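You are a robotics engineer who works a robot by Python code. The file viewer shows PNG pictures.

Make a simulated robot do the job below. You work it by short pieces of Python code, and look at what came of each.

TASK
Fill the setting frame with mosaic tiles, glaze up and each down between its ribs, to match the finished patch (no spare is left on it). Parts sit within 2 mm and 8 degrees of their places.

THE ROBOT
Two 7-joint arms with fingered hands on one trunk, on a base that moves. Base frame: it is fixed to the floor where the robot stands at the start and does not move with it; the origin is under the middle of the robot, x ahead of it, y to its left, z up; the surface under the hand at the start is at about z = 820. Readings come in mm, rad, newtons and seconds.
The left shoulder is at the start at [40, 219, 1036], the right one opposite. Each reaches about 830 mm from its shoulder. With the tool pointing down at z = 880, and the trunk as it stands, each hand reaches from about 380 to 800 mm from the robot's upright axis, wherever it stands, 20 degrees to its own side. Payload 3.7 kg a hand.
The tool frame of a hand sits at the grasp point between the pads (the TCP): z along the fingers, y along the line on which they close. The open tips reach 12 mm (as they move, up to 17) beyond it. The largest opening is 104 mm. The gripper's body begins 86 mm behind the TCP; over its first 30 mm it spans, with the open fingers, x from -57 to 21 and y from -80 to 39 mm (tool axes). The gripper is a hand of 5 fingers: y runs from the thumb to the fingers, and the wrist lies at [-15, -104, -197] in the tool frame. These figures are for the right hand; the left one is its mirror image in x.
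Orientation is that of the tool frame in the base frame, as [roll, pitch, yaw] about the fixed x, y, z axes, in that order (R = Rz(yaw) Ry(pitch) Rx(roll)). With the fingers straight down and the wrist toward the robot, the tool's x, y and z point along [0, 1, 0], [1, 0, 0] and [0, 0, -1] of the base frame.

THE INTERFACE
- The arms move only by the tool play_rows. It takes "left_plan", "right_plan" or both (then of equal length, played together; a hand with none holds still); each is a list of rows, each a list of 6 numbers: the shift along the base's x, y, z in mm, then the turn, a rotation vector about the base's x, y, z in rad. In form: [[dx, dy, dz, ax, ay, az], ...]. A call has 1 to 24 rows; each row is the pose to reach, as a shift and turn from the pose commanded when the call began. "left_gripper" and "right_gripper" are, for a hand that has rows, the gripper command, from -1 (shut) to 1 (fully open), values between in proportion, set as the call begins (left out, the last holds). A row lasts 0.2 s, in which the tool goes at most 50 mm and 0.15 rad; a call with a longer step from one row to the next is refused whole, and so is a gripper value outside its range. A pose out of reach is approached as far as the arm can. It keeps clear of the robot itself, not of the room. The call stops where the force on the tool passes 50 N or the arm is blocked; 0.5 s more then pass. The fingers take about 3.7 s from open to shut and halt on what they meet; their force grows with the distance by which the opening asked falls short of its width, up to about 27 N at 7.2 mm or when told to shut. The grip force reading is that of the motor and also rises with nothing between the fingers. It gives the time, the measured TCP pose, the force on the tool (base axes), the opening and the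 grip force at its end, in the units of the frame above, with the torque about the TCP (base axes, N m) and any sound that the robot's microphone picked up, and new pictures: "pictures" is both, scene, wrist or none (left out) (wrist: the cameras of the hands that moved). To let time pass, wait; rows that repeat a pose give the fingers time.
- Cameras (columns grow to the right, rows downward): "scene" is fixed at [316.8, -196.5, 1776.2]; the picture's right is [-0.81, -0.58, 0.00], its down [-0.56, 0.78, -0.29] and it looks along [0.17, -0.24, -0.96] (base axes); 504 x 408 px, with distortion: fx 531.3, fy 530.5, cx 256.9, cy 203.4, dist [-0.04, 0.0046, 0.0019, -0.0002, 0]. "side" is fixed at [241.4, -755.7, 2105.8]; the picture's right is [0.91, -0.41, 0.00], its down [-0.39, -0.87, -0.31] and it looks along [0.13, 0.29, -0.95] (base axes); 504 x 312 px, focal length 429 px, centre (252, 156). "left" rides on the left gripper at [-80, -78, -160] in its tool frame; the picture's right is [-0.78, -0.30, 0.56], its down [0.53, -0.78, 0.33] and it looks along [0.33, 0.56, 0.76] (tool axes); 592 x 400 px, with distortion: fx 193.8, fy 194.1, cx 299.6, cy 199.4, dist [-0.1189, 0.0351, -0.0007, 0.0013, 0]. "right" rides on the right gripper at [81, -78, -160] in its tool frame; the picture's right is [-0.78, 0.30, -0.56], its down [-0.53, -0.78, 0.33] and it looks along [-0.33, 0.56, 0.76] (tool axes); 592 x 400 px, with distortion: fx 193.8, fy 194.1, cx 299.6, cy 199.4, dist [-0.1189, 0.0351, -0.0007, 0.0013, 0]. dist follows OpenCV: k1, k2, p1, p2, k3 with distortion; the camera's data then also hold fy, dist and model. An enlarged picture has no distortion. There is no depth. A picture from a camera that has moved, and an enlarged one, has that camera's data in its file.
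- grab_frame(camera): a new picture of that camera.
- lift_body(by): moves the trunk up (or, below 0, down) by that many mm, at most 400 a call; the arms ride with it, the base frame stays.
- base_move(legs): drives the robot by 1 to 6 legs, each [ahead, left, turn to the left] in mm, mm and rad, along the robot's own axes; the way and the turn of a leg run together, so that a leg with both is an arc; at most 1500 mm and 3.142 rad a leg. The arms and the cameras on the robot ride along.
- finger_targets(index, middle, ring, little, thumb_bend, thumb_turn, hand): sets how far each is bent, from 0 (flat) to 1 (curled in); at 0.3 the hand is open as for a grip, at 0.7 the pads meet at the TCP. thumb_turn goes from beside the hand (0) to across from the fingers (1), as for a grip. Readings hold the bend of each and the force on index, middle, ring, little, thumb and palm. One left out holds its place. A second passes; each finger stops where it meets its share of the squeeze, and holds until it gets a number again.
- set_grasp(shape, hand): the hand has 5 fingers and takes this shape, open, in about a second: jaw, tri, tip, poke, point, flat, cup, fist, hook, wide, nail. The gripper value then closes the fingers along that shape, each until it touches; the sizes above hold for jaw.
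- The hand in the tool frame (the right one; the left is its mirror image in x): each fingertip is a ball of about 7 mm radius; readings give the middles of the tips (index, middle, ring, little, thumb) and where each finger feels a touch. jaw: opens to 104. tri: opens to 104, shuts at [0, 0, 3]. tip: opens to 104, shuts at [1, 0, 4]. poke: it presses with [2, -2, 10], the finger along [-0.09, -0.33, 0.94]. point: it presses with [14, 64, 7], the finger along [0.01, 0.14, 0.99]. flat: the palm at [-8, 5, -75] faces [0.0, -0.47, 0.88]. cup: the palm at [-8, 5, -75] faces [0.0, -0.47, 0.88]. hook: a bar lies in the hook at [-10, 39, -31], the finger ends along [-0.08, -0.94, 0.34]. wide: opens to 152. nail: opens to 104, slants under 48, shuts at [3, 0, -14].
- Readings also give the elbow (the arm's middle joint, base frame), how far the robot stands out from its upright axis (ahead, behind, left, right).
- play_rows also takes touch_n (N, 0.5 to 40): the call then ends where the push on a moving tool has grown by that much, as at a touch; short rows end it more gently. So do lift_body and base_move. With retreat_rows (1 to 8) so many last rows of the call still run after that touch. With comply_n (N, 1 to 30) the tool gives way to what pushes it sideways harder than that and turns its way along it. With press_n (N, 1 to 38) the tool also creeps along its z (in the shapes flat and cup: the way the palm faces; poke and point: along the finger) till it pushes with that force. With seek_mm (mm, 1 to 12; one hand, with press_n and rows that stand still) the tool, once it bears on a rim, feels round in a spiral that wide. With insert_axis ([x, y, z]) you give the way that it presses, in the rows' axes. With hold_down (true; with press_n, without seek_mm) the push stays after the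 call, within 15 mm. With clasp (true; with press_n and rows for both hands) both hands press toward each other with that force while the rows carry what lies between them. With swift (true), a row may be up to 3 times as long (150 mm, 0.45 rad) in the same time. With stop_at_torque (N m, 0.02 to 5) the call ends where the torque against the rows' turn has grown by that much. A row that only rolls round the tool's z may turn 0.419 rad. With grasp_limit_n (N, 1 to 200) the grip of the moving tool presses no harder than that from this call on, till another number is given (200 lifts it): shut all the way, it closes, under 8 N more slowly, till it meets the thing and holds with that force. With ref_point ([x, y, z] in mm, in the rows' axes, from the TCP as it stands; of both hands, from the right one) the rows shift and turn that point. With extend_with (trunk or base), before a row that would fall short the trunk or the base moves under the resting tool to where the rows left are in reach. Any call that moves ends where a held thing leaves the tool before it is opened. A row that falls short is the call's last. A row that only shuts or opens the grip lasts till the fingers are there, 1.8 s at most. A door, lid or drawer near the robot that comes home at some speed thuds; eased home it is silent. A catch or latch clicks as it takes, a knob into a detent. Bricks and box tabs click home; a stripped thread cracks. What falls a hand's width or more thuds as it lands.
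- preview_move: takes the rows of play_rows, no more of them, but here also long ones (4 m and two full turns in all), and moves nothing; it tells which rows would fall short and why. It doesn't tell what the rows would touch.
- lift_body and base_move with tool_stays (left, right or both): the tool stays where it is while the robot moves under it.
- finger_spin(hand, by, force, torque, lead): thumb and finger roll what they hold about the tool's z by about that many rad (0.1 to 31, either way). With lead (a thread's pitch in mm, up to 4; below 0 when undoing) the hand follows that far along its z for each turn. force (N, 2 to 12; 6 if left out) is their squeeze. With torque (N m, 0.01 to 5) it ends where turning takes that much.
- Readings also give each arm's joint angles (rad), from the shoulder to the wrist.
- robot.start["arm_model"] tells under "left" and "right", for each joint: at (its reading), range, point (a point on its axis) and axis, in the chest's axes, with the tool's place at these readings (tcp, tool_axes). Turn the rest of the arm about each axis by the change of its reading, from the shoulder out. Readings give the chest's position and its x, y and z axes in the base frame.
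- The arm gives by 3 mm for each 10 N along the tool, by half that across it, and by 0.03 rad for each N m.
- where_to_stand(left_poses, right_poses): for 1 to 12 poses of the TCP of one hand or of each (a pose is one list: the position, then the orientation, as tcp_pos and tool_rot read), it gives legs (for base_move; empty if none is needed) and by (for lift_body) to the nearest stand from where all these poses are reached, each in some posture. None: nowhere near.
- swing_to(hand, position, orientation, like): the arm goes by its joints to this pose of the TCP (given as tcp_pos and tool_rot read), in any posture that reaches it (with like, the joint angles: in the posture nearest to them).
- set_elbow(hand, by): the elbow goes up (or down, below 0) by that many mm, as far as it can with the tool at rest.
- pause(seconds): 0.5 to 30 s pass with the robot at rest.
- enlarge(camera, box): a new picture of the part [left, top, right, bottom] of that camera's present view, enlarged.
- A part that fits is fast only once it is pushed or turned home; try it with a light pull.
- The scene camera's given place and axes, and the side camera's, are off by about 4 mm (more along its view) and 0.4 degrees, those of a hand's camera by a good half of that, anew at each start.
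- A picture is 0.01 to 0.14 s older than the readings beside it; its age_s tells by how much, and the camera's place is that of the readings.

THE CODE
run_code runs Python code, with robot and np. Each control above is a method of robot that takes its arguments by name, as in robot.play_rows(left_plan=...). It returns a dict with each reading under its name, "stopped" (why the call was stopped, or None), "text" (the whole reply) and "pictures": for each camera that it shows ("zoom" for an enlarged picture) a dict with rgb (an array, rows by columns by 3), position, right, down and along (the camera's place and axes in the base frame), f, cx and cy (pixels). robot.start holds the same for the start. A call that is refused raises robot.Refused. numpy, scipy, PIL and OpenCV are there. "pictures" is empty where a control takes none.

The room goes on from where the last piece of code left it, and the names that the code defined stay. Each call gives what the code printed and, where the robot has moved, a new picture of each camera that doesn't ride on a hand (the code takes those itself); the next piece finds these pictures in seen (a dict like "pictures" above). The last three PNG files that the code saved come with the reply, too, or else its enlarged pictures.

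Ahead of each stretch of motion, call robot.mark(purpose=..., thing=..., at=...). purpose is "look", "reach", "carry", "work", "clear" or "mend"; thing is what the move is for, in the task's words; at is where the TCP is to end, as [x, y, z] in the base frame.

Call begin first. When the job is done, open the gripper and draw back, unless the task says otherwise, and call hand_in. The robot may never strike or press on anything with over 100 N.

Request:
begin()

```text
The code runs in /workdir/runs/start0.
time: 0.0
left_tcp_pos: [482.4, -95.8, 1044.1]
left_tool_rot: [3.14, -0.003, 1.572]
left_contact_force: [-0.1, 0.3, 0.2]
left_ft_torque: [0.0, -0.01, 0.01]
left_finger_gap: 103.9
left_grip_force: 0.1
left_shape: jaw
left_bend: [0.3, 0.3, 0.3, 0.3, 0.3, 0.97]
left_finger forces: [0.1, 0.0, 0.0, 0.0, 0.0, 0.0]
left_fingertips: [[-6.0, 57.9, 3.0], [11.2, 58.4, 4.0], [27.7, 60.5, -0.1], [42.8, 57.1, -19.5], [0.3, -59.6, 2.2]]
left_joint angles: [1.782, -0.061, -1.126, 1.384, 1.026, -1.906, 1.251]
left_elbow: [347.3, 180.3, 1109.8]
right_tcp_pos: [322.9, -371.5, 1111.7]
right_tool_rot: [-3.141, -0.002, 1.57]
right_contact_force: [0.7, 0.0, -0.7]
right_ft_torque: [-0.01, 0.01, -0.01]
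right_finger_gap: 103.5
right_grip_force: 0.0
right_shape: jaw
right_bend: [0.3, 0.3, 0.3, 0.3, 0.3, 0.97]
right_finger forces: [0.0, 0.1, 0.1, 0.1, 0.0, 0.1]
right_fingertips: [[6.1, 57.6, 2.7], [-11.6, 59.3, 3.9], [-27.7, 59.3, 1.0], [-42.7, 57.3, -19.0], [0.3, -59.0, 2.6]]
right_joint angles: [0.463, 1.965, 0.314, 1.99, 1.969, -1.515, 0.504]
right_elbow: [-1.9, -507.7, 1159.6]
trunk travel left (down, up): [-273.0, 198.0]
robot x, y, heading: [-0.1, -0.9, 0.005]
stands out: [559.0, 410.0, 275.0, 588.0]
chest position: [-0.6, -1.5, 1034.8]
chest axes: [[1.0, 0.0, -0.0007], [0.0, 1.0, 0.0023], [0.0007, -0.0023, 1.0]]
at 0 s; pictures: scene, side
```

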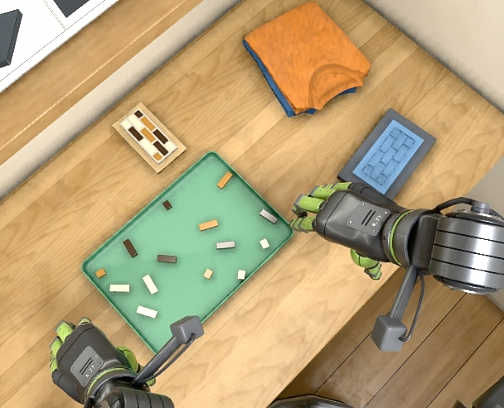

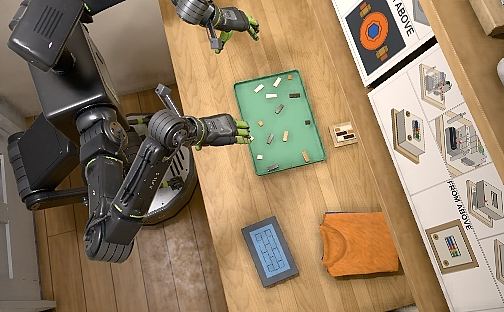

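```python
from PIL import Image
import cv2, os
print(robot.start.keys())
def save(p,name):
    Image.fromarray(p['rgb']).save(name)
r1=robot.enlarge(camera='scene',box=[105,92,195,182]);print(r1['text']); 
r2=robot.enlarge(camera='scene',box=[335,105,440,210])
r3=robot.enlarge(camera='scene',box=[75,140,305,360])
for r in (r1,r2,r3):
    print({k:(v if k!='rgb' else v.shape) for k,v in r['pictures']['zoom'].items()})
print({k:(v if k!='rgb' else v.shape) for k,v in robot.start['pictures']['scene'].items()})
print({k:(v if k!='rgb' else v.shape) for k,v in robot.start['pictures']['side'].items()})
print(robot.start['arm_model'])
```

```text
dict_keys(['stopped', 'text', 'time', 'left_tcp_pos', 'left_tool_rot', 'left_contact_force', 'left_ft_torque', 'left_finger_gap', 'left_grip_force', 'left_shape', 'left_bend', 'left_finger forces', 'left_fingertips', 'left_joint angles', 'left_elbow', 'right_tcp_pos', 'right_tool_rot', 'right_contact_force', 'right_ft_torque', 'right_finger_gap', 'right_grip_force', 'right_shape', 'right_bend', 'right_finger forces', 'right_fingertips', 'right_joint angles', 'right_elbow', 'trunk travel left (down, up)', 'robot x, y, heading', 'stands out', 'chest position', 'chest axes', 'pictures', 'arm_model'])
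4.49 times; it has an f, cx and cy of its own
{'position': array([ 316.8, -196.5, 1776.2]), 'right': array([-0.8128, -0.5825,  0.    ]), 'down': array([-0.5566,  0.7767, -0.2948]), 'along': array([ 0.1717, -0.2396, -0.9556]), 'f': 2385.5, 'cx': 733.9, 'cy': 504.5, 'age_s': 0.056, 'rgb': (408, 504, 3)}
{'position': array([ 316.8, -196.5, 1776.2]), 'right': array([-0.8128, -0.5825,  0.    ]), 'down': array([-0.5566,  0.7767, -0.2948]), 'along': array([ 0.1717, -0.2396, -0.9556]), 'f': 2046.9, 'cx': -253.8, 'cy': 382.9, 'age_s': 0.056, 'rgb': (408, 504, 3)}
{'position': array([ 316.8, -196.5, 1776.2]), 'right': array([-0.8128, -0.5825,  0.    ]), 'down': array([-0.5566,  0.7767, -0.2948]), 'along': array([ 0.1717, -0.2396, -0.9556]), 'f': 978.6, 'cx': 376.1, 'cy': 117.8, 'age_s': 0.056, 'rgb': (408, 504, 3)}
{'position': array([ 316.8, -196.5, 1776.2]), 'right': array([-0.8128, -0.5825,  0.    ]), 'down': array([-0.5566,  0.7767, -0.2948]), 'along': array([ 0.1717, -0.2396, -0.9556]), 'f': 531.3, 'cx': 256.9, 'cy': 203.4, 'fy': 530.5, 'dist': array([-0.04  ,  0.0046,  0.0019, -0.0002,  0.    ]), 'model': 'radial', 'age_s': 0.056, 'rgb': (408, 504, 3)}
{'position': array([ 241.4, -755.7, 2105.8]), 'right': array([ 0.9124, -0.4094,  0.    ]), 'down': array([-0.3886, -0.866 , -0.3146]), 'along': array([ 0.1288,  0.2871, -0.9492]), 'f': 428.6, 'cx': 252.0, 'cy': 156.0, 'age_s': 0.047, 'rgb': (312, 504, 3)}
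{'left': {'at': [1.78233, -0.06074, -1.12504, 1.38457, 1.02643, -1.90555, 1.25158], 'range': [[-1.15192, 2.96706], [-0.40143, 2.56563], [-2.56563, 2.56563], [0.03491, 2.51327], [-2.86234, 2.86234], [-2.00713, 2.00713], [-3.00197, 3.00197]], 'point': [[39.3, 153.0, 0.3], [39.3, 221.5, 0.1], [132.2, 215.8, 20.1], [346.0, 184.4, 75.1], [369.3, 102.7, 119.3], [377.1, -75.5, 207.6], [410.2, -75.7, 163.7]], 'axis': [[0.0, -1.0, 0.0023], [-0.2107, 0.0023, 0.9776], [-0.9758, 0.0602, -0.2104], [0.1645, -0.4324, -0.8866], [-0.0389, 0.8953, -0.4438], [-0.7579, -0.3159, -0.5708], [-0.6023, 0.0026, 0.7983]], 'slides': [False, False, False, False, False, False, False], 'tcp': [481.6, -91.2, 10.5], 'tool_axes': [[-0.0002, 1.0, -0.0034], [1.0, 0.0002, 0.0006], [0.0006, -0.0034, -1.0]]}, 'right': {'at': [0.46181, 1.96489, 0.31381, 1.98898, 1.96925, -1.51512, 0.50475], 'range': [[-1.15192, 2.96706], [-0.40143, 2.56563], [-2.56563, 2.56563], [0.03491, 2.51327], [-2.86234, 2.86234], [-2.00713, 2.00713], [-3.00197, 3.00197]], 'point': [[39.3, -148.2, 1.0], [39.3, -216.7, 1.1], [23.0, -304.5, 34.0], [-0.5, -507.0, 124.4], [70.8, -477.5, 181.2], [216.3, -381.0, 276.8], [249.5, -381.2, 232.9]], 'axis': [[0.0, -1.0, 0.0023], [-0.8949, -0.001, -0.4462], [-0.1713, -0.9226, 0.3457], [-0.6682, 0.3666, 0.6474], [0.7312, 0.4845, 0.4803], [0.3861, -0.8743, 0.2942], [0.6022, -0.0027, -0.7983]], 'slides': [False, False, False, False, False, False, False], 'tcp': [320.9, -366.7, 79.6], 'tool_axes': [[0.0, 1.0, -0.0034], [1.0, 0.0, 0.0005], [0.0005, -0.0034, -1.0]]}}
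at 0 s; pictures: 002_zoom.png, 003_zoom.png, 004_zoom.png
```

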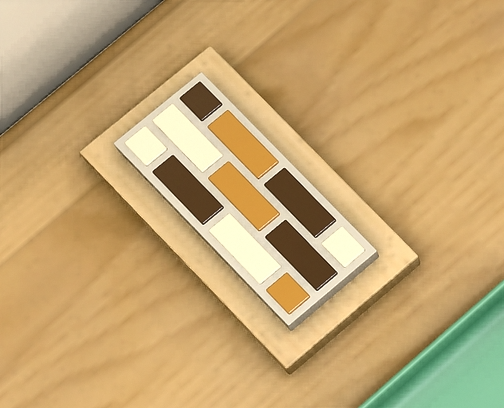

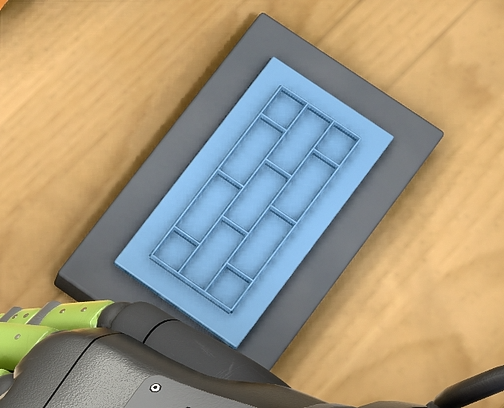

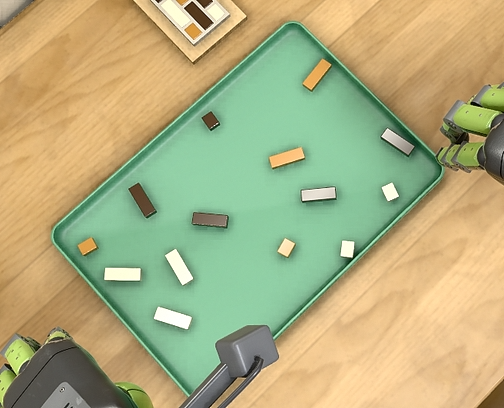

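```python
def proj(p,P):
    P=np.asarray(P,float); d=P-p['position']
    x=d@p['right']; y=d@p['down']; z=d@p['along']
    x=x/z;y=y/z
    if 'dist' in p and p['dist'] is not None:
        k1,k2,p1,p2,k3=p['dist']; r2=x*x+y*y; s=1+k1*r2+k2*r2**2+k3*r2**3
        x,y=x*s+2*p1*x*y+p2*(r2+2*x*x), y*s+p1*(r2+2*y*y)+2*p2*x*y
    return np.stack([p['f']*x+p['cx'],p.get('fy',p['f'])*y+p['cy']],-1)
def ray(p,uv):
    uv=np.asarray(uv,float).reshape(-1,2)
    K=np.array([[p['f'],0,p['cx']],[0,p.get('fy',p['f']),p['cy']],[0,0,1]])
    if 'dist' in p:
        xy=cv2.undistortPointsIter(uv[:,None,:],K,np.array(p['dist']),None,None,(3,100,1e-9))[:,0]
    else: xy=(uv-[p['cx'],p['cy']])/p['f']
    d=xy[:,:1]*p['right']+xy[:,1:]*p['down']+p['along']
    return d/np.linalg.norm(d,axis=1,keepdims=True)
def onz(p,uv,z):
    d=ray(p,uv); t=(z-p['position'][2])/d[:,2:]
    return p['position']+t*d
def tri(obs):
    A=np.zeros((3,3));b=np.zeros(3)
    for p,uv in obs:
        d=ray(p,uv)[0]; M=np.eye(3)-np.outer(d,d); A+=M;b+=M@p['position']
    X=np.linalg.solve(A,b)
    return X,[np.linalg.norm(np.cross(X-p['position'],ray(p,uv)[0])) for p,uv in obs]
def ortho(p,c,half,z,s=5):
    # picture: up = +x, right = -y
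    hx,hy=(half,half) if np.isscalar(half) else half
    xs=c[0]+hx-np.arange(int(2*hx*s))/s; ys=c[1]+hy-np.arange(int(2*hy*s))/s
    X,Y=np.meshgrid(xs,ys,indexing='ij')
    uv=proj(p,np.stack([X,Y,np.full_like(X,z)],-1)).astype(np.float32)
    return cv2.remap(p['rgb'],uv[...,0],uv[...,1],cv2.INTER_CUBIC)
def zoomat(cam,P,w=84,h=None,base=None):
    base=base or robot.grab_frame(camera=cam)['pictures'][cam]
    H,W=base['rgb'].shape[:2]
    h=h or w*H/W
    u,v=proj(base,P)
    u=min(max(u,w/2),W-w/2); v=min(max(v,h/2),H-h/2)
    return robot.enlarge(camera=cam,box=[int(round(u-w/2)),int(round(v-h/2)),int(round(u+w/2)),int(round(v+h/2))])['pictures']['zoom']
S0=robot.start['pictures']['scene'];D0=robot.start['pictures']['side']
print(onz(S0,[[150,137],[386,155],[190,250]],825))
print(onz(D0,[[343,134],[269,251],[280,122]],825))
zt=r3['pictures']['zoom']
tl=[(317,74),(210,120),(286,157),(397,141),(318,194),(390,191),(142,199),(210,219),(87,245),(286,247),(347,248),(122,273),(178,266),(173,317)]
T0=onz(zt,tl,828);print(T0.round(1))
ims=[]
ZS=[];ZD=[]
for P in T0:
    a=zoomat('scene',P,base=S0); b=zoomat('side',P,base=D0); ZS.append(a);ZD.append(b)
def montage(ims,n):
    while len(ims)%n: ims=ims+[np.zeros_like(ims[0])]
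    return np.vstack([np.hstack(ims[i:i+n]) for i in range(0,len(ims),n)])
def lab(im,t):
    im=np.ascontiguousarray(im); cv2.putText(im,str(t),(4,18),0,0.6,(255,0,0),2);return im
Image.fromarray(montage([lab(ortho(a,P,25,828,5),i) for i,(a,P) in enumerate(zip(ZS,T0))],5)).save('a.png')
Image.fromarray(montage([lab(ortho(a,P,25,828,5),i) for i,(a,P) in enumerate(zip(ZD,T0))],5)).save('b.png')
```

```text
[[ 736.78018186 -423.95326131  825.        ]
 [ 341.97765985 -660.30884408  825.        ]
 [ 535.05241085 -291.4605025   825.        ]]
[[ 711.50422707 -419.89881224  825.        ]
 [ 340.52162305 -656.5086347   825.        ]
 [ 545.20923    -299.70505397  825.        ]]
[[ 564.  -437.2  828. ]
 [ 622.6 -334.3  828. ]
 [ 536.6 -348.3  828. ]
 [ 455.8 -426.6  828. ]
 [ 487.9 -336.6  828. ]
 [ 431.8 -380.6  828. ]
 [ 626.4 -231.1  828. ]
 [ 559.2 -254.6  828. ]
 [ 640.7 -164.6  828. ]
 [ 481.8 -276.   828. ]
 [ 432.9 -309.9  828. ]
 [ 595.4 -163.6  828. ]
 [ 555.6 -200.3  828. ]
 [ 528.8 -159.7  828. ]]
at 0 s; pictures: a.png, b.png
```

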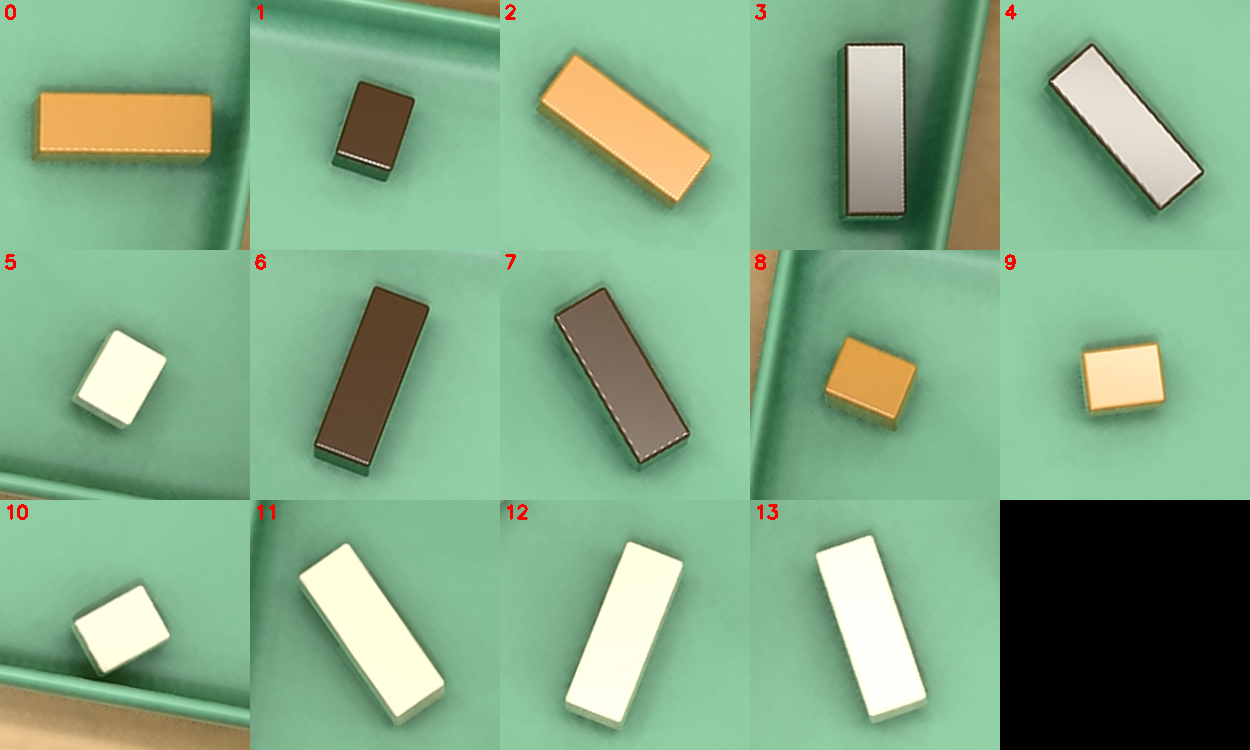

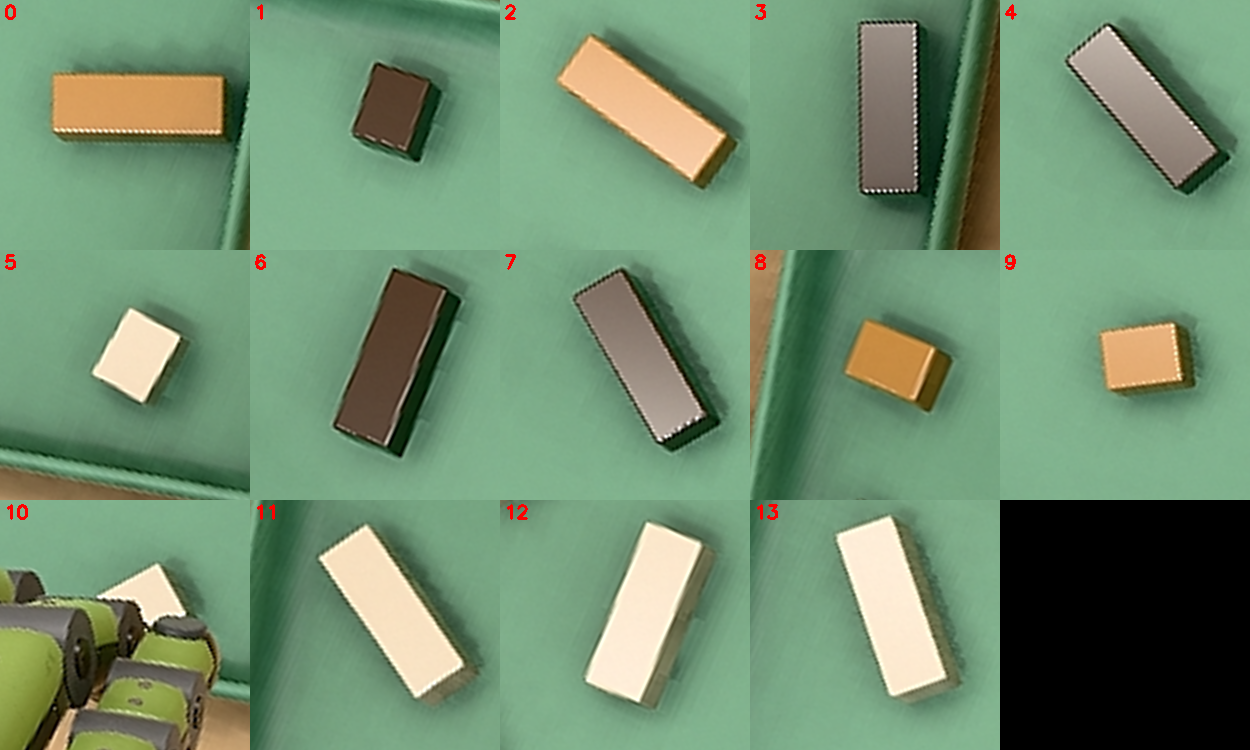

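```python
Pp=np.array([730,-422,835.]);Pf=np.array([340,-657,835.])
ps=zoomat('scene',Pp,w=100,base=S0);pd=zoomat('side',Pp,base=D0)
fs=zoomat('scene',Pf,w=100,base=S0);fd=zoomat('side',Pf,w=100,base=D0)
Image.fromarray(np.hstack([ortho(ps,Pp,80,835,4),ortho(pd,Pp,80,835,4)])).save('a.png')
Image.fromarray(np.hstack([ortho(fs,Pf,90,835,4),ortho(fd,Pf,90,835,4)])).save('b.png')
l=robot.grab_frame(camera='left')['pictures']['left'];r=robot.grab_frame(camera='right')['pictures']['right']
L0,R0=l,r
Image.fromarray(np.hstack([l['rgb'],r['rgb']])).save('c.png')
```

```text
at 0 s; pictures: a.png, b.png, c.png
```

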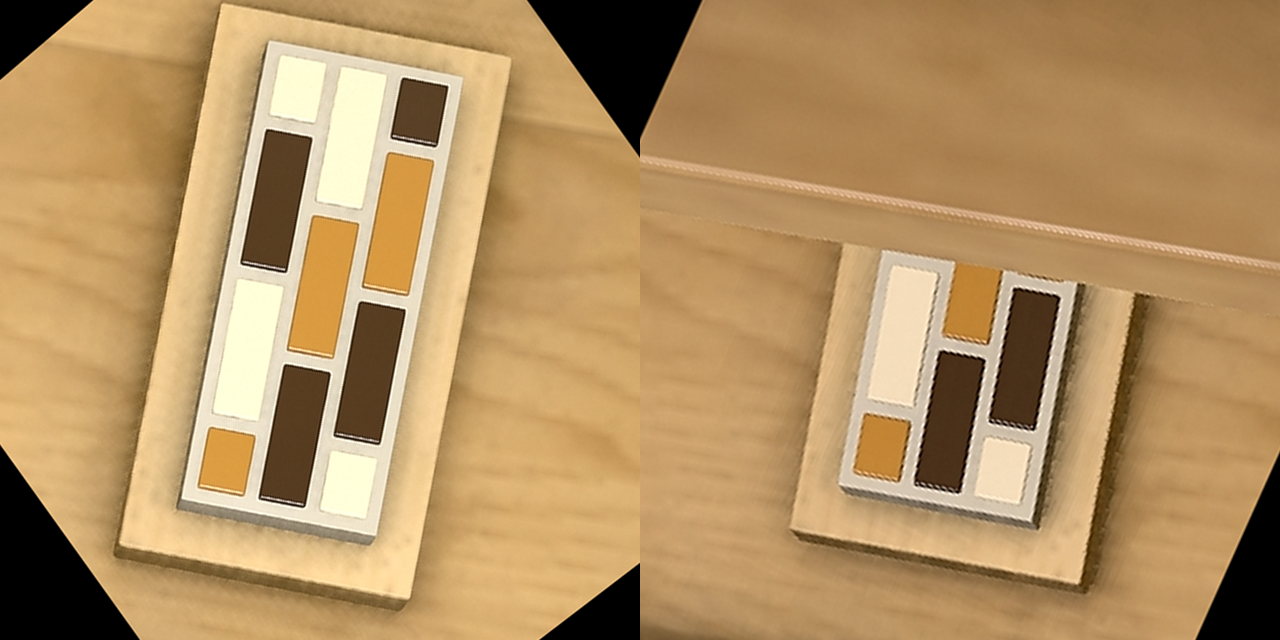

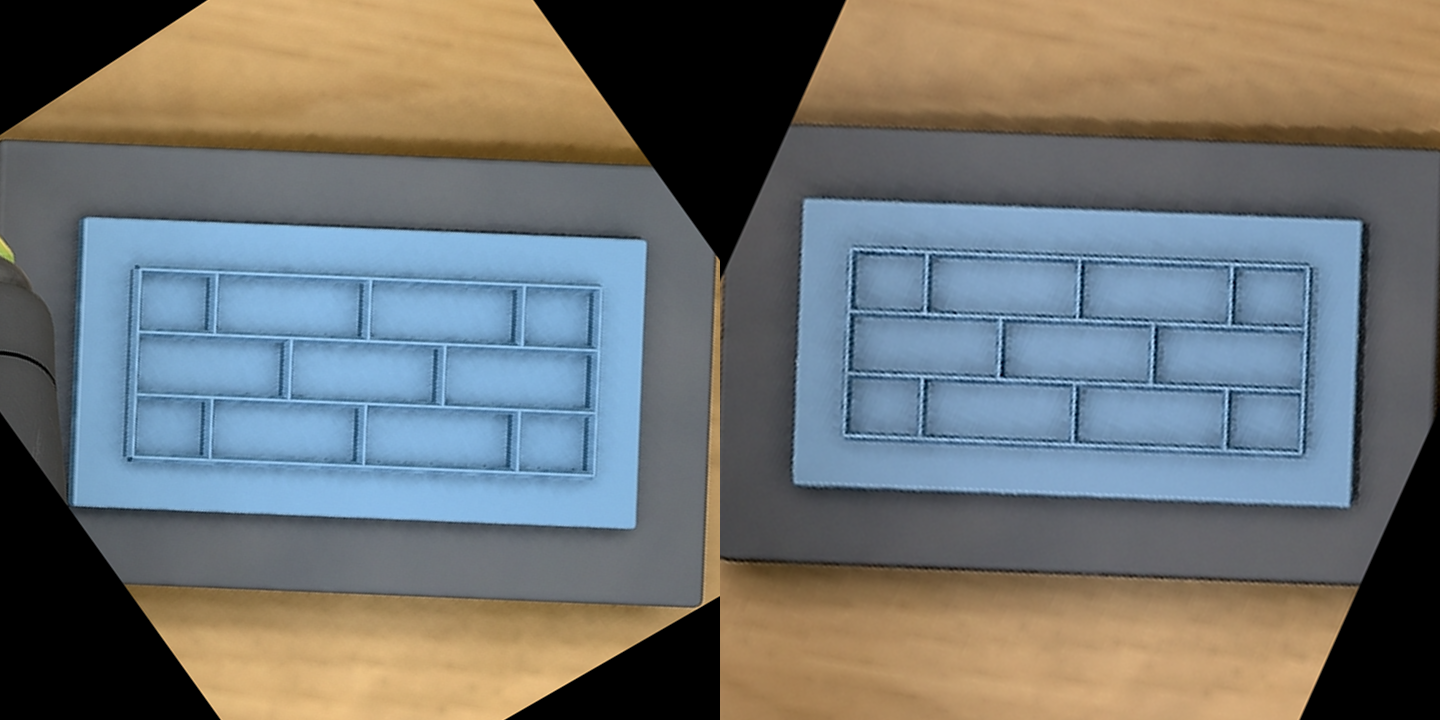

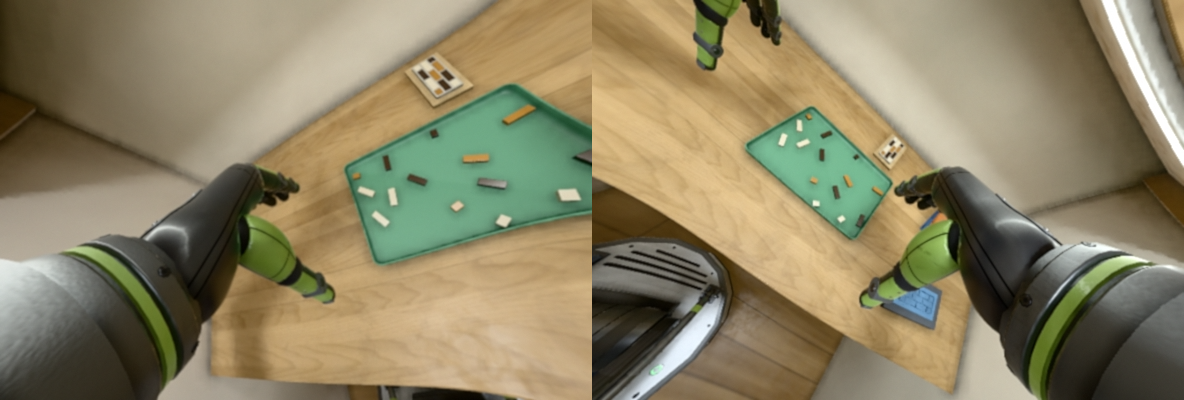

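```python
a=robot.enlarge(camera='right',box=[85,0,205,81])['pictures']['zoom']
b=robot.enlarge(camera='right',box=[250,160,400,320])['pictures']['zoom']
c=robot.enlarge(camera='left',box=[340,80,592,270])['pictures']['zoom']
d=robot.enlarge(camera='right',box=[145,100,325,245])['pictures']['zoom']
Image.fromarray(montage([a['rgb'],b['rgb'],c['rgb'],d['rgb']],2)).save('a.png')
ZL=[zoomat('left',P,w=98,base=L0) for P in T0];ZR=[zoomat('right',P,w=98,base=R0) for P in T0]
Image.fromarray(montage([lab(ortho(a,P,25,828,5),i) for i,(a,P) in enumerate(zip(ZL,T0))],5)).save('b.png')
Image.fromarray(montage([lab(ortho(a,P,25,828,5),i) for i,(a,P) in enumerate(zip(ZR,T0))],5)).save('c.png')
print({k:(v if k!='rgb' else v.shape) for k,v in ZR[0].items()})
```

```text
{'position': array([ 244.5, -291.8, 1271.1]), 'right': array([ 0.2976, -0.7766,  0.5552]), 'down': array([-0.7774, -0.5347, -0.3313]), 'along': array([ 0.5542, -0.333 , -0.7629]), 'f': 1154.4, 'cx': 373.5, 'cy': 250.3, 'age_s': 0.021, 'rgb': (399, 592, 3)}
at 0 s; pictures: a.png, b.png, c.png
```

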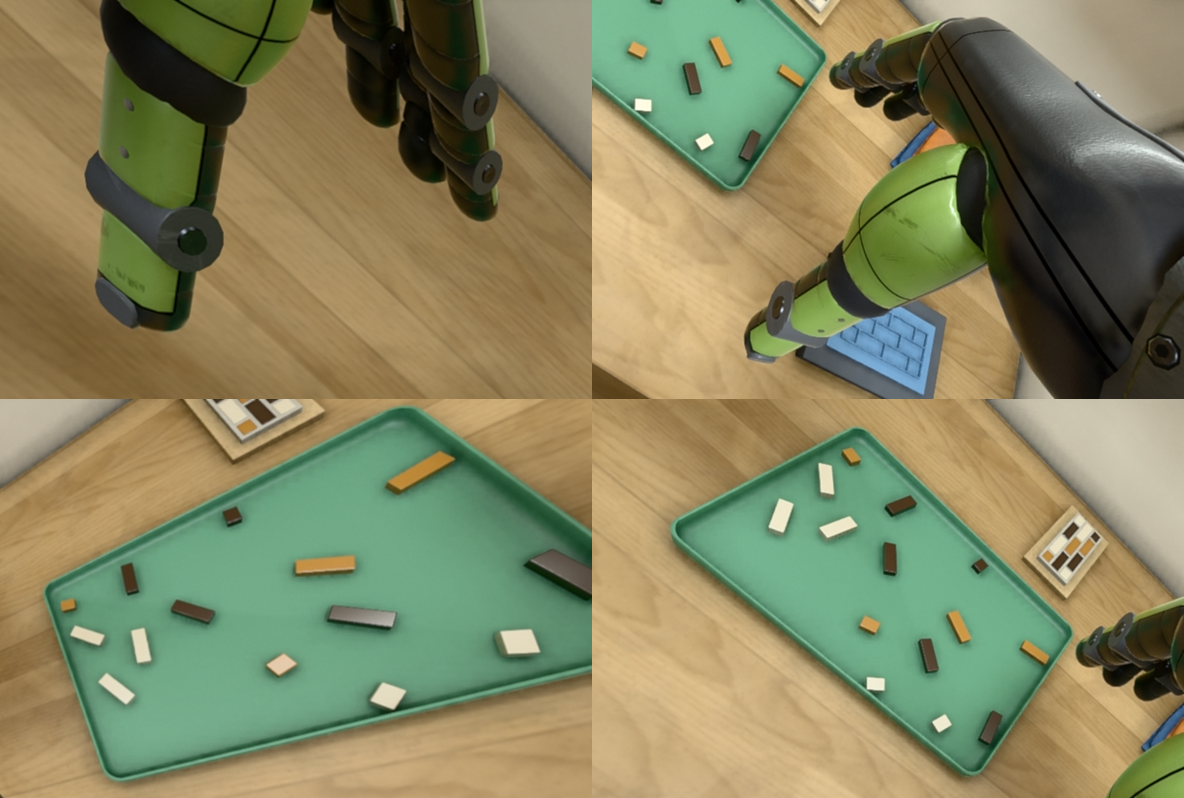

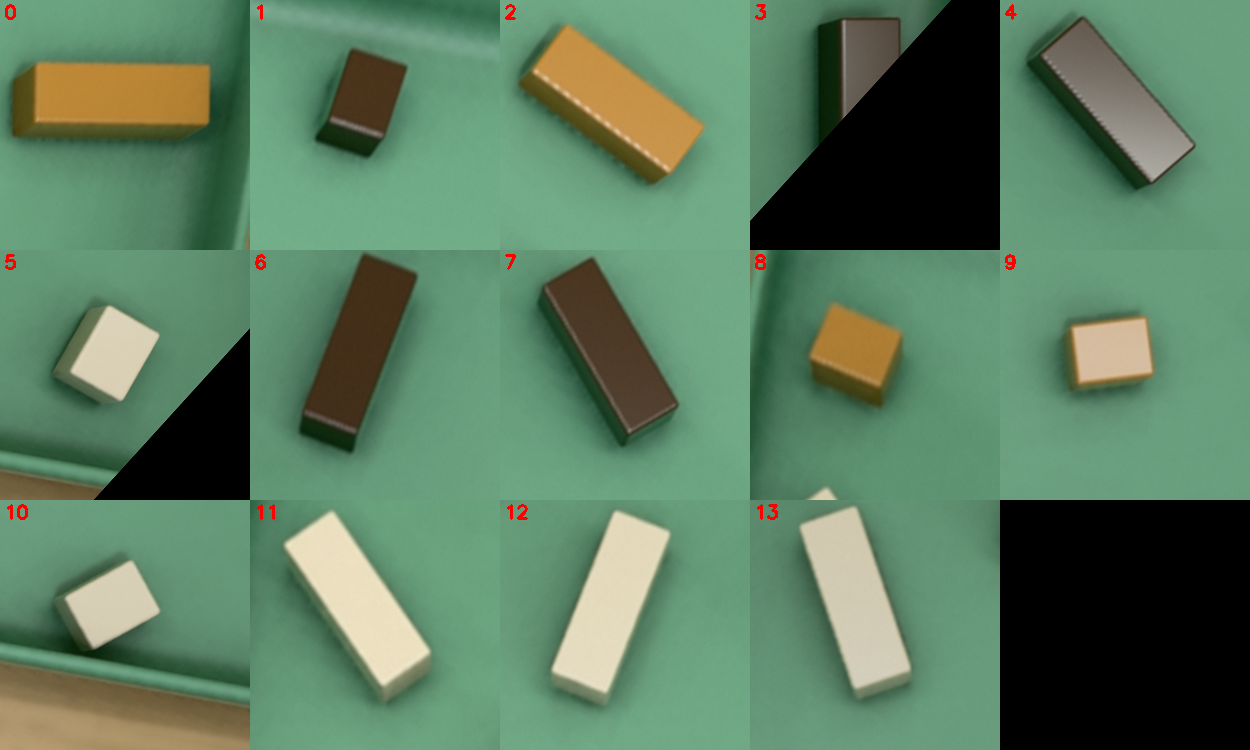

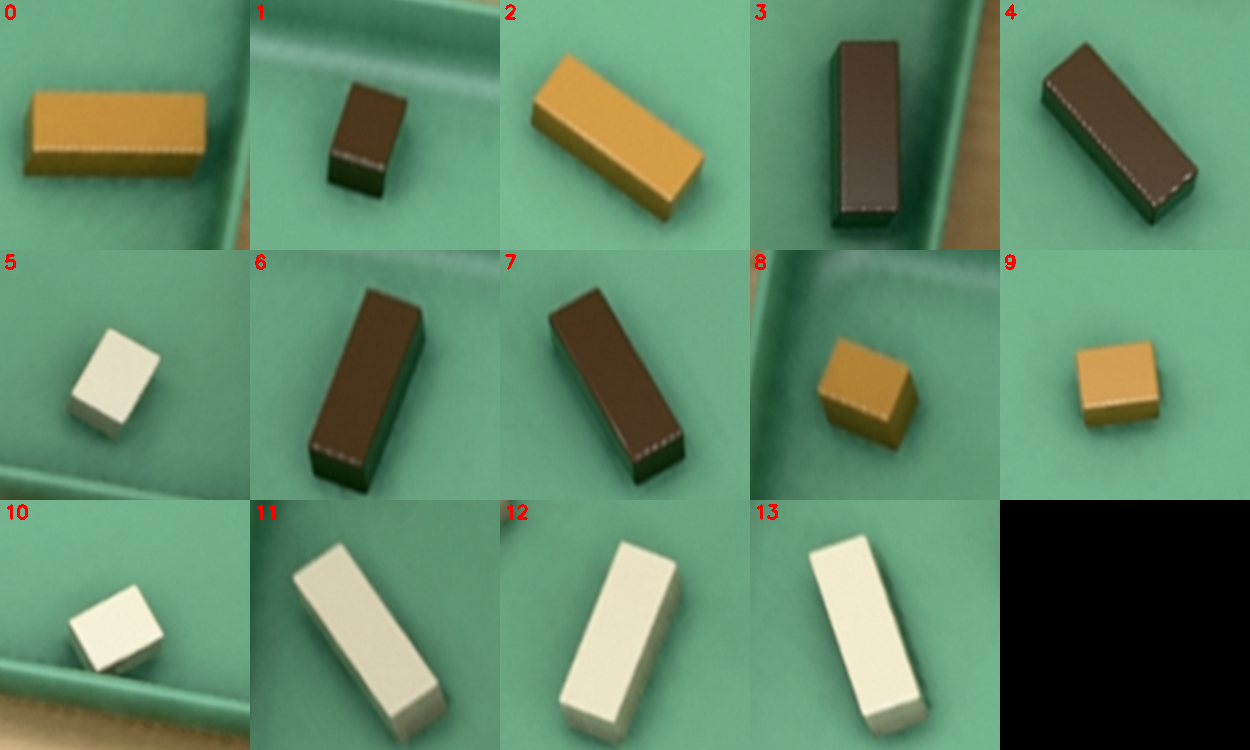

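```python
from scipy.optimize import minimize, least_squares
from scipy.spatial.transform import Rotation as Ro
from scipy.ndimage import map_coordinates, gaussian_filter
def Rz(a): return Ro.from_euler('z',a).as_matrix()
def boxedges(c,R,dims,campos,bev=0.0):
    # c = centre of top face; returns visible edges
    L,W,H=dims
    top=np.array([[L/2,W/2,0],[-L/2,W/2,0],[-L/2,-W/2,0],[L/2,-W/2,0]]);bot=top-[0,0,H]
    nrm=np.array([[0,1,0],[-1,0,0],[0,-1,0],[1,0,0]])
    cp=R.T@(campos-c)
    vis=[(cp-top[i])@nrm[i]>0 for i in range(4)]
    E=[]
    for i in range(4):
        j=(i+1)%4
        E.append((top[i],top[j],'in' if vis[i] else 'top'))
        if vis[i]: E.append((bot[i],bot[j],'bot'))
        if vis[i]!=vis[i-1]: E.append((top[i],bot[i],'ver'))
    return [(c+R@a,c+R@b,k) for a,b,k in E]
def samp(img,uv):
    return np.stack([map_coordinates(img[...,k],[uv[...,1],uv[...,0]],order=1,mode='nearest') for k in range(img.shape[2])],-1)
def edgepts(p,E,step=0.7,marg=0.12):
    U=[];N=[];K=[]
    for a,b,k in E:
        n=max(3,int(round(np.linalg.norm(b-a)/step)));t=np.linspace(marg,1-marg,n)[:,None]
        uv=proj(p,a+(b-a)*t);d=uv[-1]-uv[0];d/=np.linalg.norm(d)+1e-9
        U.append(uv);N.append(np.tile([d[1],-d[0]],(n,1)));K+=[k]*n
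    return np.vstack(U),np.vstack(N),np.array(K)
WT={'top':1,'in':0.0,'bot':0.5,'ver':0.5}
def escore(p,img,E,mask=None):
    U,N,K=edgepts(p,E);w=np.array([WT[k] for k in K])
    g=np.linalg.norm(samp(img,U+0.7*N)-samp(img,U-0.7*N),axis=-1)
    H,W=img.shape[:2];ok=(U[:,0]>1)&(U[:,0]<W-2)&(U[:,1]>1)&(U[:,1]<H-2)
    return (np.sqrt(g)*w*ok).sum()/w.sum()
def fitbox(p,x0,z,dims,rng=6,free=False,arng=0):
    im=p['rgb'].astype(float)
    pxmm=p['f']/np.linalg.norm(p['position']-[x0[0],x0[1],z])
    i1=gaussian_filter(im,(0.6*pxmm,0.6*pxmm,0));i2=gaussian_filter(im,(0.8,0.8,0))
    f=lambda x,img: -escore(p,img,boxedges(np.array([x[0],x[1],z]),Rz(np.radians(x[2])),dims if len(x)==3 else x[3:],p['position']))
    best=min(((f([x0[0]+dx,x0[1]+dy,x0[2]+da],i1),dx,dy,da) for dx in np.arange(-rng,rng+.1,1) for dy in np.arange(-rng,rng+.1,1) for da in np.arange(-arng,arng+.1,6)))
    x=np.array([x0[0]+best[1],x0[1]+best[2],x0[2]+best[3]],float)
    for img,s in((i1,.7),(i2,.3)):
        o=minimize(f,x,args=(img,),method='Nelder-Mead',options=dict(initial_simplex=np.vstack([x,x+np.diag([s,s,3*s])]),xatol=.02,fatol=1e-3));x=o.x
    if free:
        x=np.r_[x,dims];o=minimize(f,x,args=(i2,),method='Nelder-Mead',options=dict(initial_simplex=np.vstack([x,x+.3*np.eye(6)]),xatol=.02,fatol=1e-3));x=o.x
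    return x,-o.fun
def draw(p,E,im=None,col=(255,0,0),sc=1):
    im=np.ascontiguousarray(p['rgb'].copy()) if im is None else im
    for a,b,k in E:
        u=((proj(p,np.array([a,b]))+.5)*sc-.5)*16
        cv2.line(im,tuple(u[0].round().astype(int).tolist()),tuple(u[1].round().astype(int).tolist()),col,1,cv2.LINE_AA,4)
    return im
ang0=[89,-17,52,0,41,-31,-20,29,66,97,-61,34,-22,19]
small={1,5,8,9,10}
LD=(34.5,11.8,7);SD=(15.3,11.8,7)
import time;t=time.time()
FIT={}
for cam,Z in (('scene',ZS),('right',ZR),('left',ZL),('side',ZD)):
    for i in range(14):
        if (cam,i) in (('left',3),('side',10)): continue
        off={'scene':(0,0),'right':(0,1),'left':(5,2),'side':(4,-3)}[cam]
        x,s=fitbox(Z[i],[T0[i,0]+off[0],T0[i,1]+off[1],ang0[i]],828,SD if i in small else LD,rng=2,free=True)
        FIT[cam,i]=x;print(cam,i,x.round(2),round(s,1))
print(time.time()-t)
```

```text
scene 0 [ 564.4  -437.17   89.49   34.26   11.77    7.35] 6.7
scene 1 [ 622.34 -334.35  -18.11   15.62   11.83    6.62] 8.3
scene 2 [ 536.   -348.3    53.39   34.     11.75    7.27] 7.1
scene 3 [ 454.69 -426.3     0.47   34.13   11.77    5.95] 9.3
scene 4 [ 487.21 -336.64   41.15   33.9    11.63    6.68] 9.7
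scene 5 [ 431.24 -380.23  -29.37   15.35   11.3     7.35] 9.9
scene 6 [ 626.35 -230.21  -20.94   34.39   11.54    7.29] 8.2
scene 7 [ 560.32 -254.05   30.37   35.11   10.85    4.22] 7.6
scene 8 [ 640.33 -163.27   68.02   14.24   11.56    6.65] 6.4
scene 9 [ 481.76 -275.91   97.33   14.28   10.59    3.11] 9.2
scene 10 [ 432.3  -309.24  -61.19   15.36   11.65    7.35] 10.0
scene 11 [ 594.57 -162.76   34.53   34.16   11.92    7.35] 9.1
scene 12 [ 554.54 -199.86  -21.6    34.31   11.43    7.33] 10.2
scene 13 [ 528.83 -158.89   18.68   34.31   11.85    7.34] 10.4
right 0 [ 564.62 -435.96   89.34   34.34   11.91    7.35] 6.2
right 1 [ 622.44 -332.68  -18.16   15.42   11.2     6.87] 7.1
right 2 [ 536.7  -346.47   54.06   32.69   11.77    7.51] 6.4
right 3 [ 455.57 -425.31   -1.1    34.51   11.88    7.15] 4.9
right 4 [ 488.17 -335.67   41.2    34.22   11.49    8.24] 7.1
right 5 [ 431.8  -378.7   -29.65   15.09   11.91    7.34] 8.3
right 6 [ 626.06 -229.    -20.8    33.86   11.65    7.48] 7.0
right 7 [ 559.58 -252.55   30.29   33.66   11.81    8.16] 6.5
right 8 [ 639.92 -162.17   66.91   15.29   11.75    7.35] 6.0
right 9 [ 481.58 -274.46   97.31   15.23   12.28    6.5 ] 6.5
right 10 [ 432.73 -308.05  -61.34   14.84   11.23    1.92] 9.8
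right 11 [ 595.04 -161.34   35.62   33.06   11.55    1.71] 9.4
right 12 [ 554.62 -198.65  -21.52   34.01   11.56    7.35] 7.4
right 13 [ 528.97 -157.22   18.68   33.95   11.71    7.31] 9.5
left 0 [ 570.48 -436.77   89.17   34.38   11.77    8.04] 5.6
left 1 [ 628.99 -332.94  -18.44   15.37   11.55    7.19] 6.3
left 2 [ 541.78 -347.08   53.41   34.14   11.95    7.29] 5.7
left 4 [ 492.69 -334.36   41.29   34.     12.17    5.32] 6.0
left 5 [ 436.2  -378.51  -29.91   15.44   12.01    7.35] 7.0
left 6 [ 632.82 -227.85  -20.92   34.53   11.55    7.16] 6.3
left 7 [ 565.33 -251.77   30.26   34.47   11.54    8.48] 6.3
left 8 [ 646.79 -160.66   67.5    15.33   11.86    7.35] 5.4
left 9 [ 486.64 -273.2    97.64   15.21   11.46    7.34] 6.1
left 10 [ 436.78 -307.34  -61.07   15.75   11.57    6.52] 7.5
left 11 [ 600.97 -159.94   34.43   34.44   11.78    7.35] 7.3
left 12 [ 560.67 -197.27  -21.66   34.41   11.55    7.34] 8.6
left 13 [ 534.5  -155.73   18.57   34.56   11.91    7.21] 8.3
side 0 [ 568.08 -439.     89.46   32.5    11.97    5.67] 7.8
side 1 [ 626.5  -337.18  -17.65   15.17   11.33    8.75] 8.2
side 2 [ 540.03 -351.64   54.17   33.95   11.15    7.31] 9.4
side 3 [ 457.71 -427.5     0.47   36.79   13.3     3.15] 5.5
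side 4 [ 491.8  -340.41   40.64   33.94   11.16    6.66] 7.8
side 5 [ 435.83 -382.76  -29.5    15.2    11.79    7.21] 9.6
side 6 [ 630.05 -233.99  -20.8    34.3    11.83    7.35] 8.7
side 7 [ 563.41 -257.86   30.28   34.62   11.55    7.02] 7.1
side 8 [ 643.88 -167.92   68.19   15.75   10.95    6.33] 7.7
side 9 [ 485.65 -279.41   96.82   15.23   11.53    7.08] 7.3
side 11 [ 597.95 -166.39   34.95   34.24   10.83    4.55] 10.8
side 12 [ 558.48 -203.96  -21.64   34.03   11.76    7.35] 9.2
side 13 [ 532.92 -162.49   18.84   33.52   11.39    7.35] 8.4
6.952449321746826
at 0 s; pictures: none, as the robot has not moved
```

```python
LD=(34.2,11.7,7);SD=(15.3,11.7,7)
for cam,Z in (('scene',ZS),('right',ZR),('left',ZL),('side',ZD)):
    for i in range(14):
        if (cam,i) in FIT:
            FIT[cam,i],s=fitbox(Z[i],FIT[cam,i][:3],828,SD if i in small else LD,rng=1)
def corr(p,c):
    # c: 3 shift in camera axes, 3 rotation in camera axes
    q=dict(p);M=np.stack([p['right'],p['down'],p['along']],1)
    q['position']=p['position']+M@c[:3];M2=M@Ro.from_rotvec(c[3:]).as_matrix()
    q['right'],q['down'],q['along']=M2.T
    return q
cams=['scene','side','left','right'];ZZ=dict(scene=ZS,side=ZD,left=ZL,right=ZR)
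sig={'scene':[4,4,6,.007,.007,.007],'side':[4,4,6,.007,.007,.007],'left':[2,2,3,.004,.004,.004],'right':[2,2,3,.004,.004,.004]}
OBS=[(cam,ZZ[cam][i],i,proj(ZZ[cam][i],[x[0],x[1],828])) for (cam,i),x in FIT.items()]
def res(v):
    C={c:v[6*k:6*k+6] for k,c in enumerate(cams)};z=v[24];XY=v[25:].reshape(-1,2)
    r=[C[c]/np.array(sig[c])*1.5 for c in cams]
    for cam,p,i,uv in OBS:
        P=np.r_[XY[i],z];r.append((proj(corr(p,C[cam]),P)-uv)*np.linalg.norm(P-p['position'])/p['f']/0.2)
    return np.concatenate(r)
o=least_squares(res,np.r_[np.zeros(24),828,T0[:,:2].ravel()],loss='soft_l1',x_scale='jac')
np.set_printoptions(suppress=True,precision=4,linewidth=160)
print(o.x[:24].reshape(4,6),o.x[24],o.x[25:].reshape(-1,2).round(1),np.sqrt(np.mean(o.fun[24:]**2))*.2)
print(np.sqrt(np.diag(np.linalg.inv(o.jac.T@o.jac)))[18:29])
CC={c:o.x[6*k:6*k+6] for k,c in enumerate(cams)};ZT=o.x[24];TXY=o.x[25:].reshape(-1,2)
fr=zoomat('right',[340,-650,850],w=98,base=R0)
Pf=np.array([340,-650,850.])
Image.fromarray(np.hstack([ortho(corr(q,CC[c]),Pf,(70,100),850,3) for q,c in((fs,'scene'),(fd,'side'),(fr,'right'))])).save('a.png')
save(fr,'b.png')
```

```text
[[-0.708   0.0141  0.3456 -0.0002 -0.0033  0.001 ]
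 [-0.0474 -0.7793 -2.0387  0.0037 -0.0029  0.0003]
 [ 2.0532  0.4441 -1.3567 -0.002  -0.0024  0.0011]
 [-0.1109 -1.4408 -0.0262  0.0042  0.0017  0.0031]] 831.8521714934743 [[ 566.5 -433.8]
 [ 624.5 -331.4]
 [ 538.3 -345.5]
 [ 457.3 -422.7]
 [ 489.8 -333.5]
 [ 434.1 -376.8]
 [ 628.4 -227.8]
 [ 561.7 -251.4]
 [ 642.2 -161.3]
 [ 483.9 -272.9]
 [ 434.7 -306.5]
 [ 596.9 -160.5]
 [ 556.9 -197.6]
 [ 531.2 -156.4]] 0.20346211818417942
[1.1094 1.6872 1.4834 0.0024 0.0019 0.0018 2.7434 2.0163 1.8487 2.1745 1.7759]
at 0 s; pictures: a.png, b.png
```

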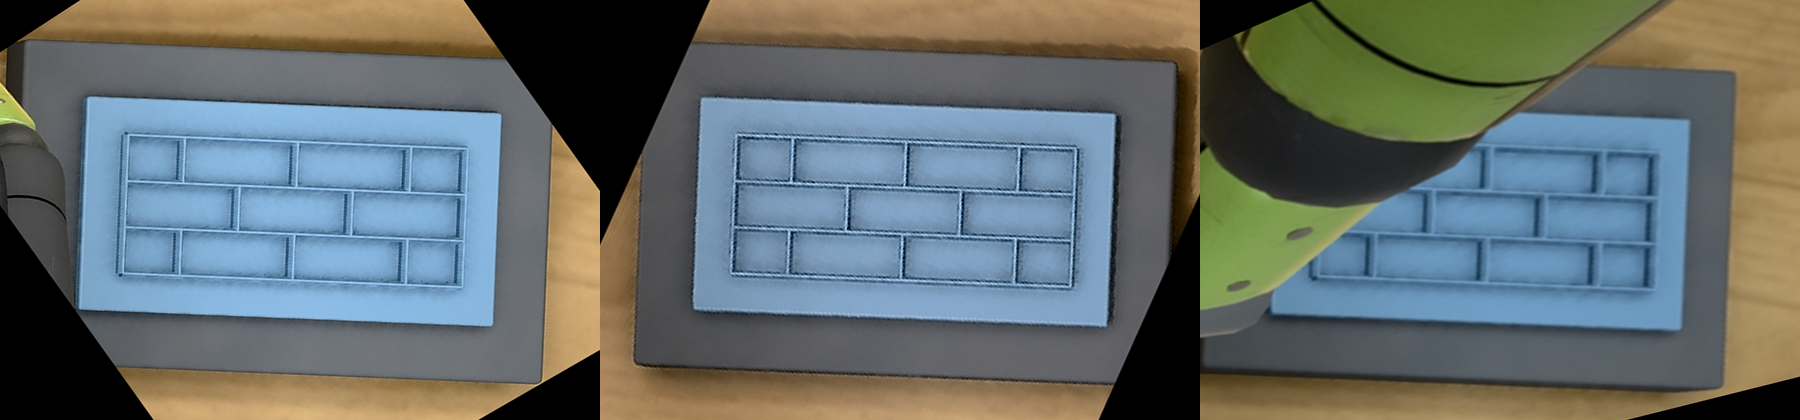

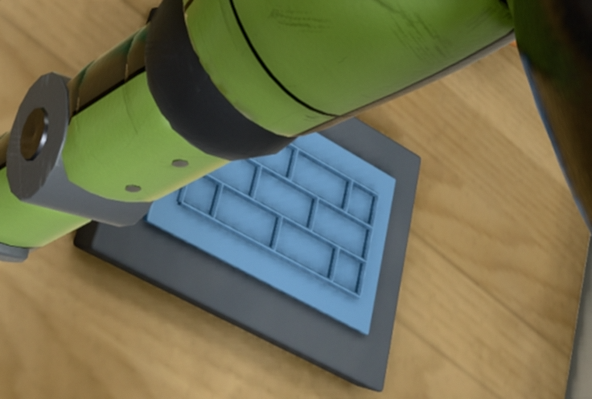

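```python
def Rtool(psi): # psi (deg): direction of the tool's y in the base frame
    return Rz(np.radians(psi))@np.array([[0,1,0],[1,0,0],[0,0,-1.]])
def pose(st,h='right'):
    return np.array(st[h+'_tcp_pos'],float),Ro.from_euler('xyz',st[h+'_tool_rot']).as_matrix()
st=robot.start
def prev(P,psi):
    p,R=pose(st)
    rv=Ro.from_matrix(Rtool(psi)@R.T).as_rotvec()
    return robot.preview_move(right_plan=[list(np.r_[np.array(P)-p,rv])])['text']
for n,P,psi in [('f',[345,-600,855],-2.3),('f',[330,-705,855],-2.3),('f',[345,-615,855],-92.3),('f',[343,-695,855],-92.3),
   (2,[*TXY[2],836],-36.5),(1,[*TXY[1],836],72),(1,[*TXY[1],836],-108),(5,[*TXY[5],836],60.5),(4,[*TXY[4],836],-49),(7,[*TXY[7],836],-60),(11,[*TXY[11],836],-55.5),(12,[*TXY[12],836],-21.6),(12,[*TXY[12],836],68),(13,[*TXY[13],836],18.7),(10,[*TXY[10],836],28.8),(3,[*TXY[3],836],0)]:
    print(n,psi,prev(P,psi))
print(robot.preview_move(left_plan=[[-40,300,0,0,0,0]])['text'])
```

```text
f -2.3 every row is in reach
right fingertips at the last pose, as now bent (base frame): [[402.0, -595.0, 854.0], [402.0, -612.0, 853.0], [402.0, -629.0, 857.0], [399.0, -644.0, 876.0], [285.0, -597.0, 855.0]]
f -2.3 every row is in reach
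right fingertips at the last pose, as now bent (base frame): [[387.0, -700.0, 854.0], [387.0, -717.0, 853.0], [387.0, -734.0, 857.0], [384.0, -749.0, 876.0], [270.0, -702.0, 855.0]]
f -92.3 every row is in reach
right fingertips at the last pose, as now bent (base frame): [[347.0, -672.0, 854.0], [330.0, -673.0, 853.0], [313.0, -672.0, 857.0], [299.0, -669.0, 876.0], [346.0, -555.0, 855.0]]
f -92.3 every row is in reach
right fingertips at the last pose, as now bent (base frame): [[345.0, -752.0, 854.0], [328.0, -753.0, 853.0], [311.0, -752.0, 857.0], [297.0, -749.0, 876.0], [344.0, -635.0, 855.0]]
2 -36.5 every row is in reach
right fingertips at the last pose, as now bent (base frame): [[587.0, -374.0, 835.0], [578.0, -389.0, 834.0], [568.0, -402.0, 838.0], [557.0, -413.0, 857.0], [490.0, -310.0, 836.0]]
1 72 right hand would fall short: row 1 (row 1: joint 1, 5 at its end (1 is at the shoulder); short by 41.0 mm and 0.122 rad; another posture of the arm reaches the last pose; with extend_with the robot looks for a place from which the rows are in reach)
right fingertips at the last pose, as now bent (base frame): [[635.0, -274.0, 835.0], [652.0, -278.0, 834.0], [668.0, -283.0, 838.0], [682.0, -290.0, 857.0], [605.0, -387.0, 836.0]]
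1 -108 right hand would fall short: row 1 (row 1: joint 1, 2 at its end (1 is at the shoulder); short by 78.0 mm and 0.367 rad; another posture of the arm reaches the last pose; with extend_with the robot looks for a place from which the rows are in reach)
right fingertips at the last pose, as now bent (base frame): [[611.0, -388.0, 835.0], [595.0, -383.0, 834.0], [578.0, -378.0, 838.0], [565.0, -372.0, 857.0], [641.0, -274.0, 836.0]]
5 60.5 every row is in reach
right fingertips at the last pose, as now bent (base frame): [[456.0, -322.0, 835.0], [471.0, -330.0, 834.0], [486.0, -338.0, 838.0], [498.0, -347.0, 857.0], [404.0, -427.0, 836.0]]
4 -49 every row is in reach
right fingertips at the last pose, as now bent (base frame): [[531.0, -372.0, 835.0], [519.0, -384.0, 834.0], [506.0, -396.0, 838.0], [494.0, -404.0, 857.0], [450.0, -288.0, 836.0]]
7 -60 right hand would fall short: row 1 (row 1: joint 1, 2 at its end (1 is at the shoulder); short by 12.0 mm and 0.035 rad; another posture of the arm reaches the last pose; with extend_with the robot looks for a place from which the rows are in reach)
right fingertips at the last pose, as now bent (base frame): [[595.0, -298.0, 835.0], [580.0, -307.0, 834.0], [566.0, -316.0, 838.0], [552.0, -321.0, 857.0], [531.0, -199.0, 836.0]]
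11 -55.5 right hand would fall short: row 1 (row 1: the arm would meet the other arm; short by 114.0 mm and 0.244 rad; the last pose is in reach with the trunk moved by 50.0 mm; with extend_with the robot looks for a place from which the rows are in reach)
right fingertips at the last pose, as now bent (base frame): [[633.0, -204.0, 835.0], [620.0, -214.0, 834.0], [606.0, -224.0, 838.0], [593.0, -231.0, 857.0], [562.0, -111.0, 836.0]]
12 -21.6 every row is in reach
right fingertips at the last pose, as now bent (base frame): [[612.0, -212.0, 835.0], [607.0, -229.0, 834.0], [600.0, -244.0, 838.0], [593.0, -258.0, 857.0], [501.0, -175.0, 836.0]]
12 68 every row is in reach
right fingertips at the last pose, as now bent (base frame): [[572.0, -141.0, 835.0], [588.0, -146.0, 834.0], [604.0, -152.0, 838.0], [617.0, -160.0, 857.0], [534.0, -251.0, 836.0]]
13 18.7 every row is in reach
right fingertips at the last pose, as now bent (base frame): [[583.0, -131.0, 835.0], [589.0, -147.0, 834.0], [595.0, -163.0, 838.0], [598.0, -178.0, 857.0], [474.0, -175.0, 836.0]]
10 28.8 every row is in reach
right fingertips at the last pose, as now bent (base frame): [[481.0, -272.0, 835.0], [490.0, -287.0, 834.0], [499.0, -302.0, 838.0], [504.0, -316.0, 857.0], [382.0, -334.0, 836.0]]
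3 0 every row is in reach
right fingertips at the last pose, as now bent (base frame): [[514.0, -416.0, 835.0], [515.0, -433.0, 834.0], [515.0, -450.0, 838.0], [513.0, -465.0, 857.0], [397.0, -422.0, 836.0]]
every row is in reach
left fingertips at the last pose, as now bent (base frame): [[500.0, 199.0, 1042.0], [501.0, 216.0, 1041.0], [502.0, 233.0, 1045.0], [499.0, 248.0, 1064.0], [383.0, 205.0, 1043.0]]
at 0 s; pictures: scene, side
```

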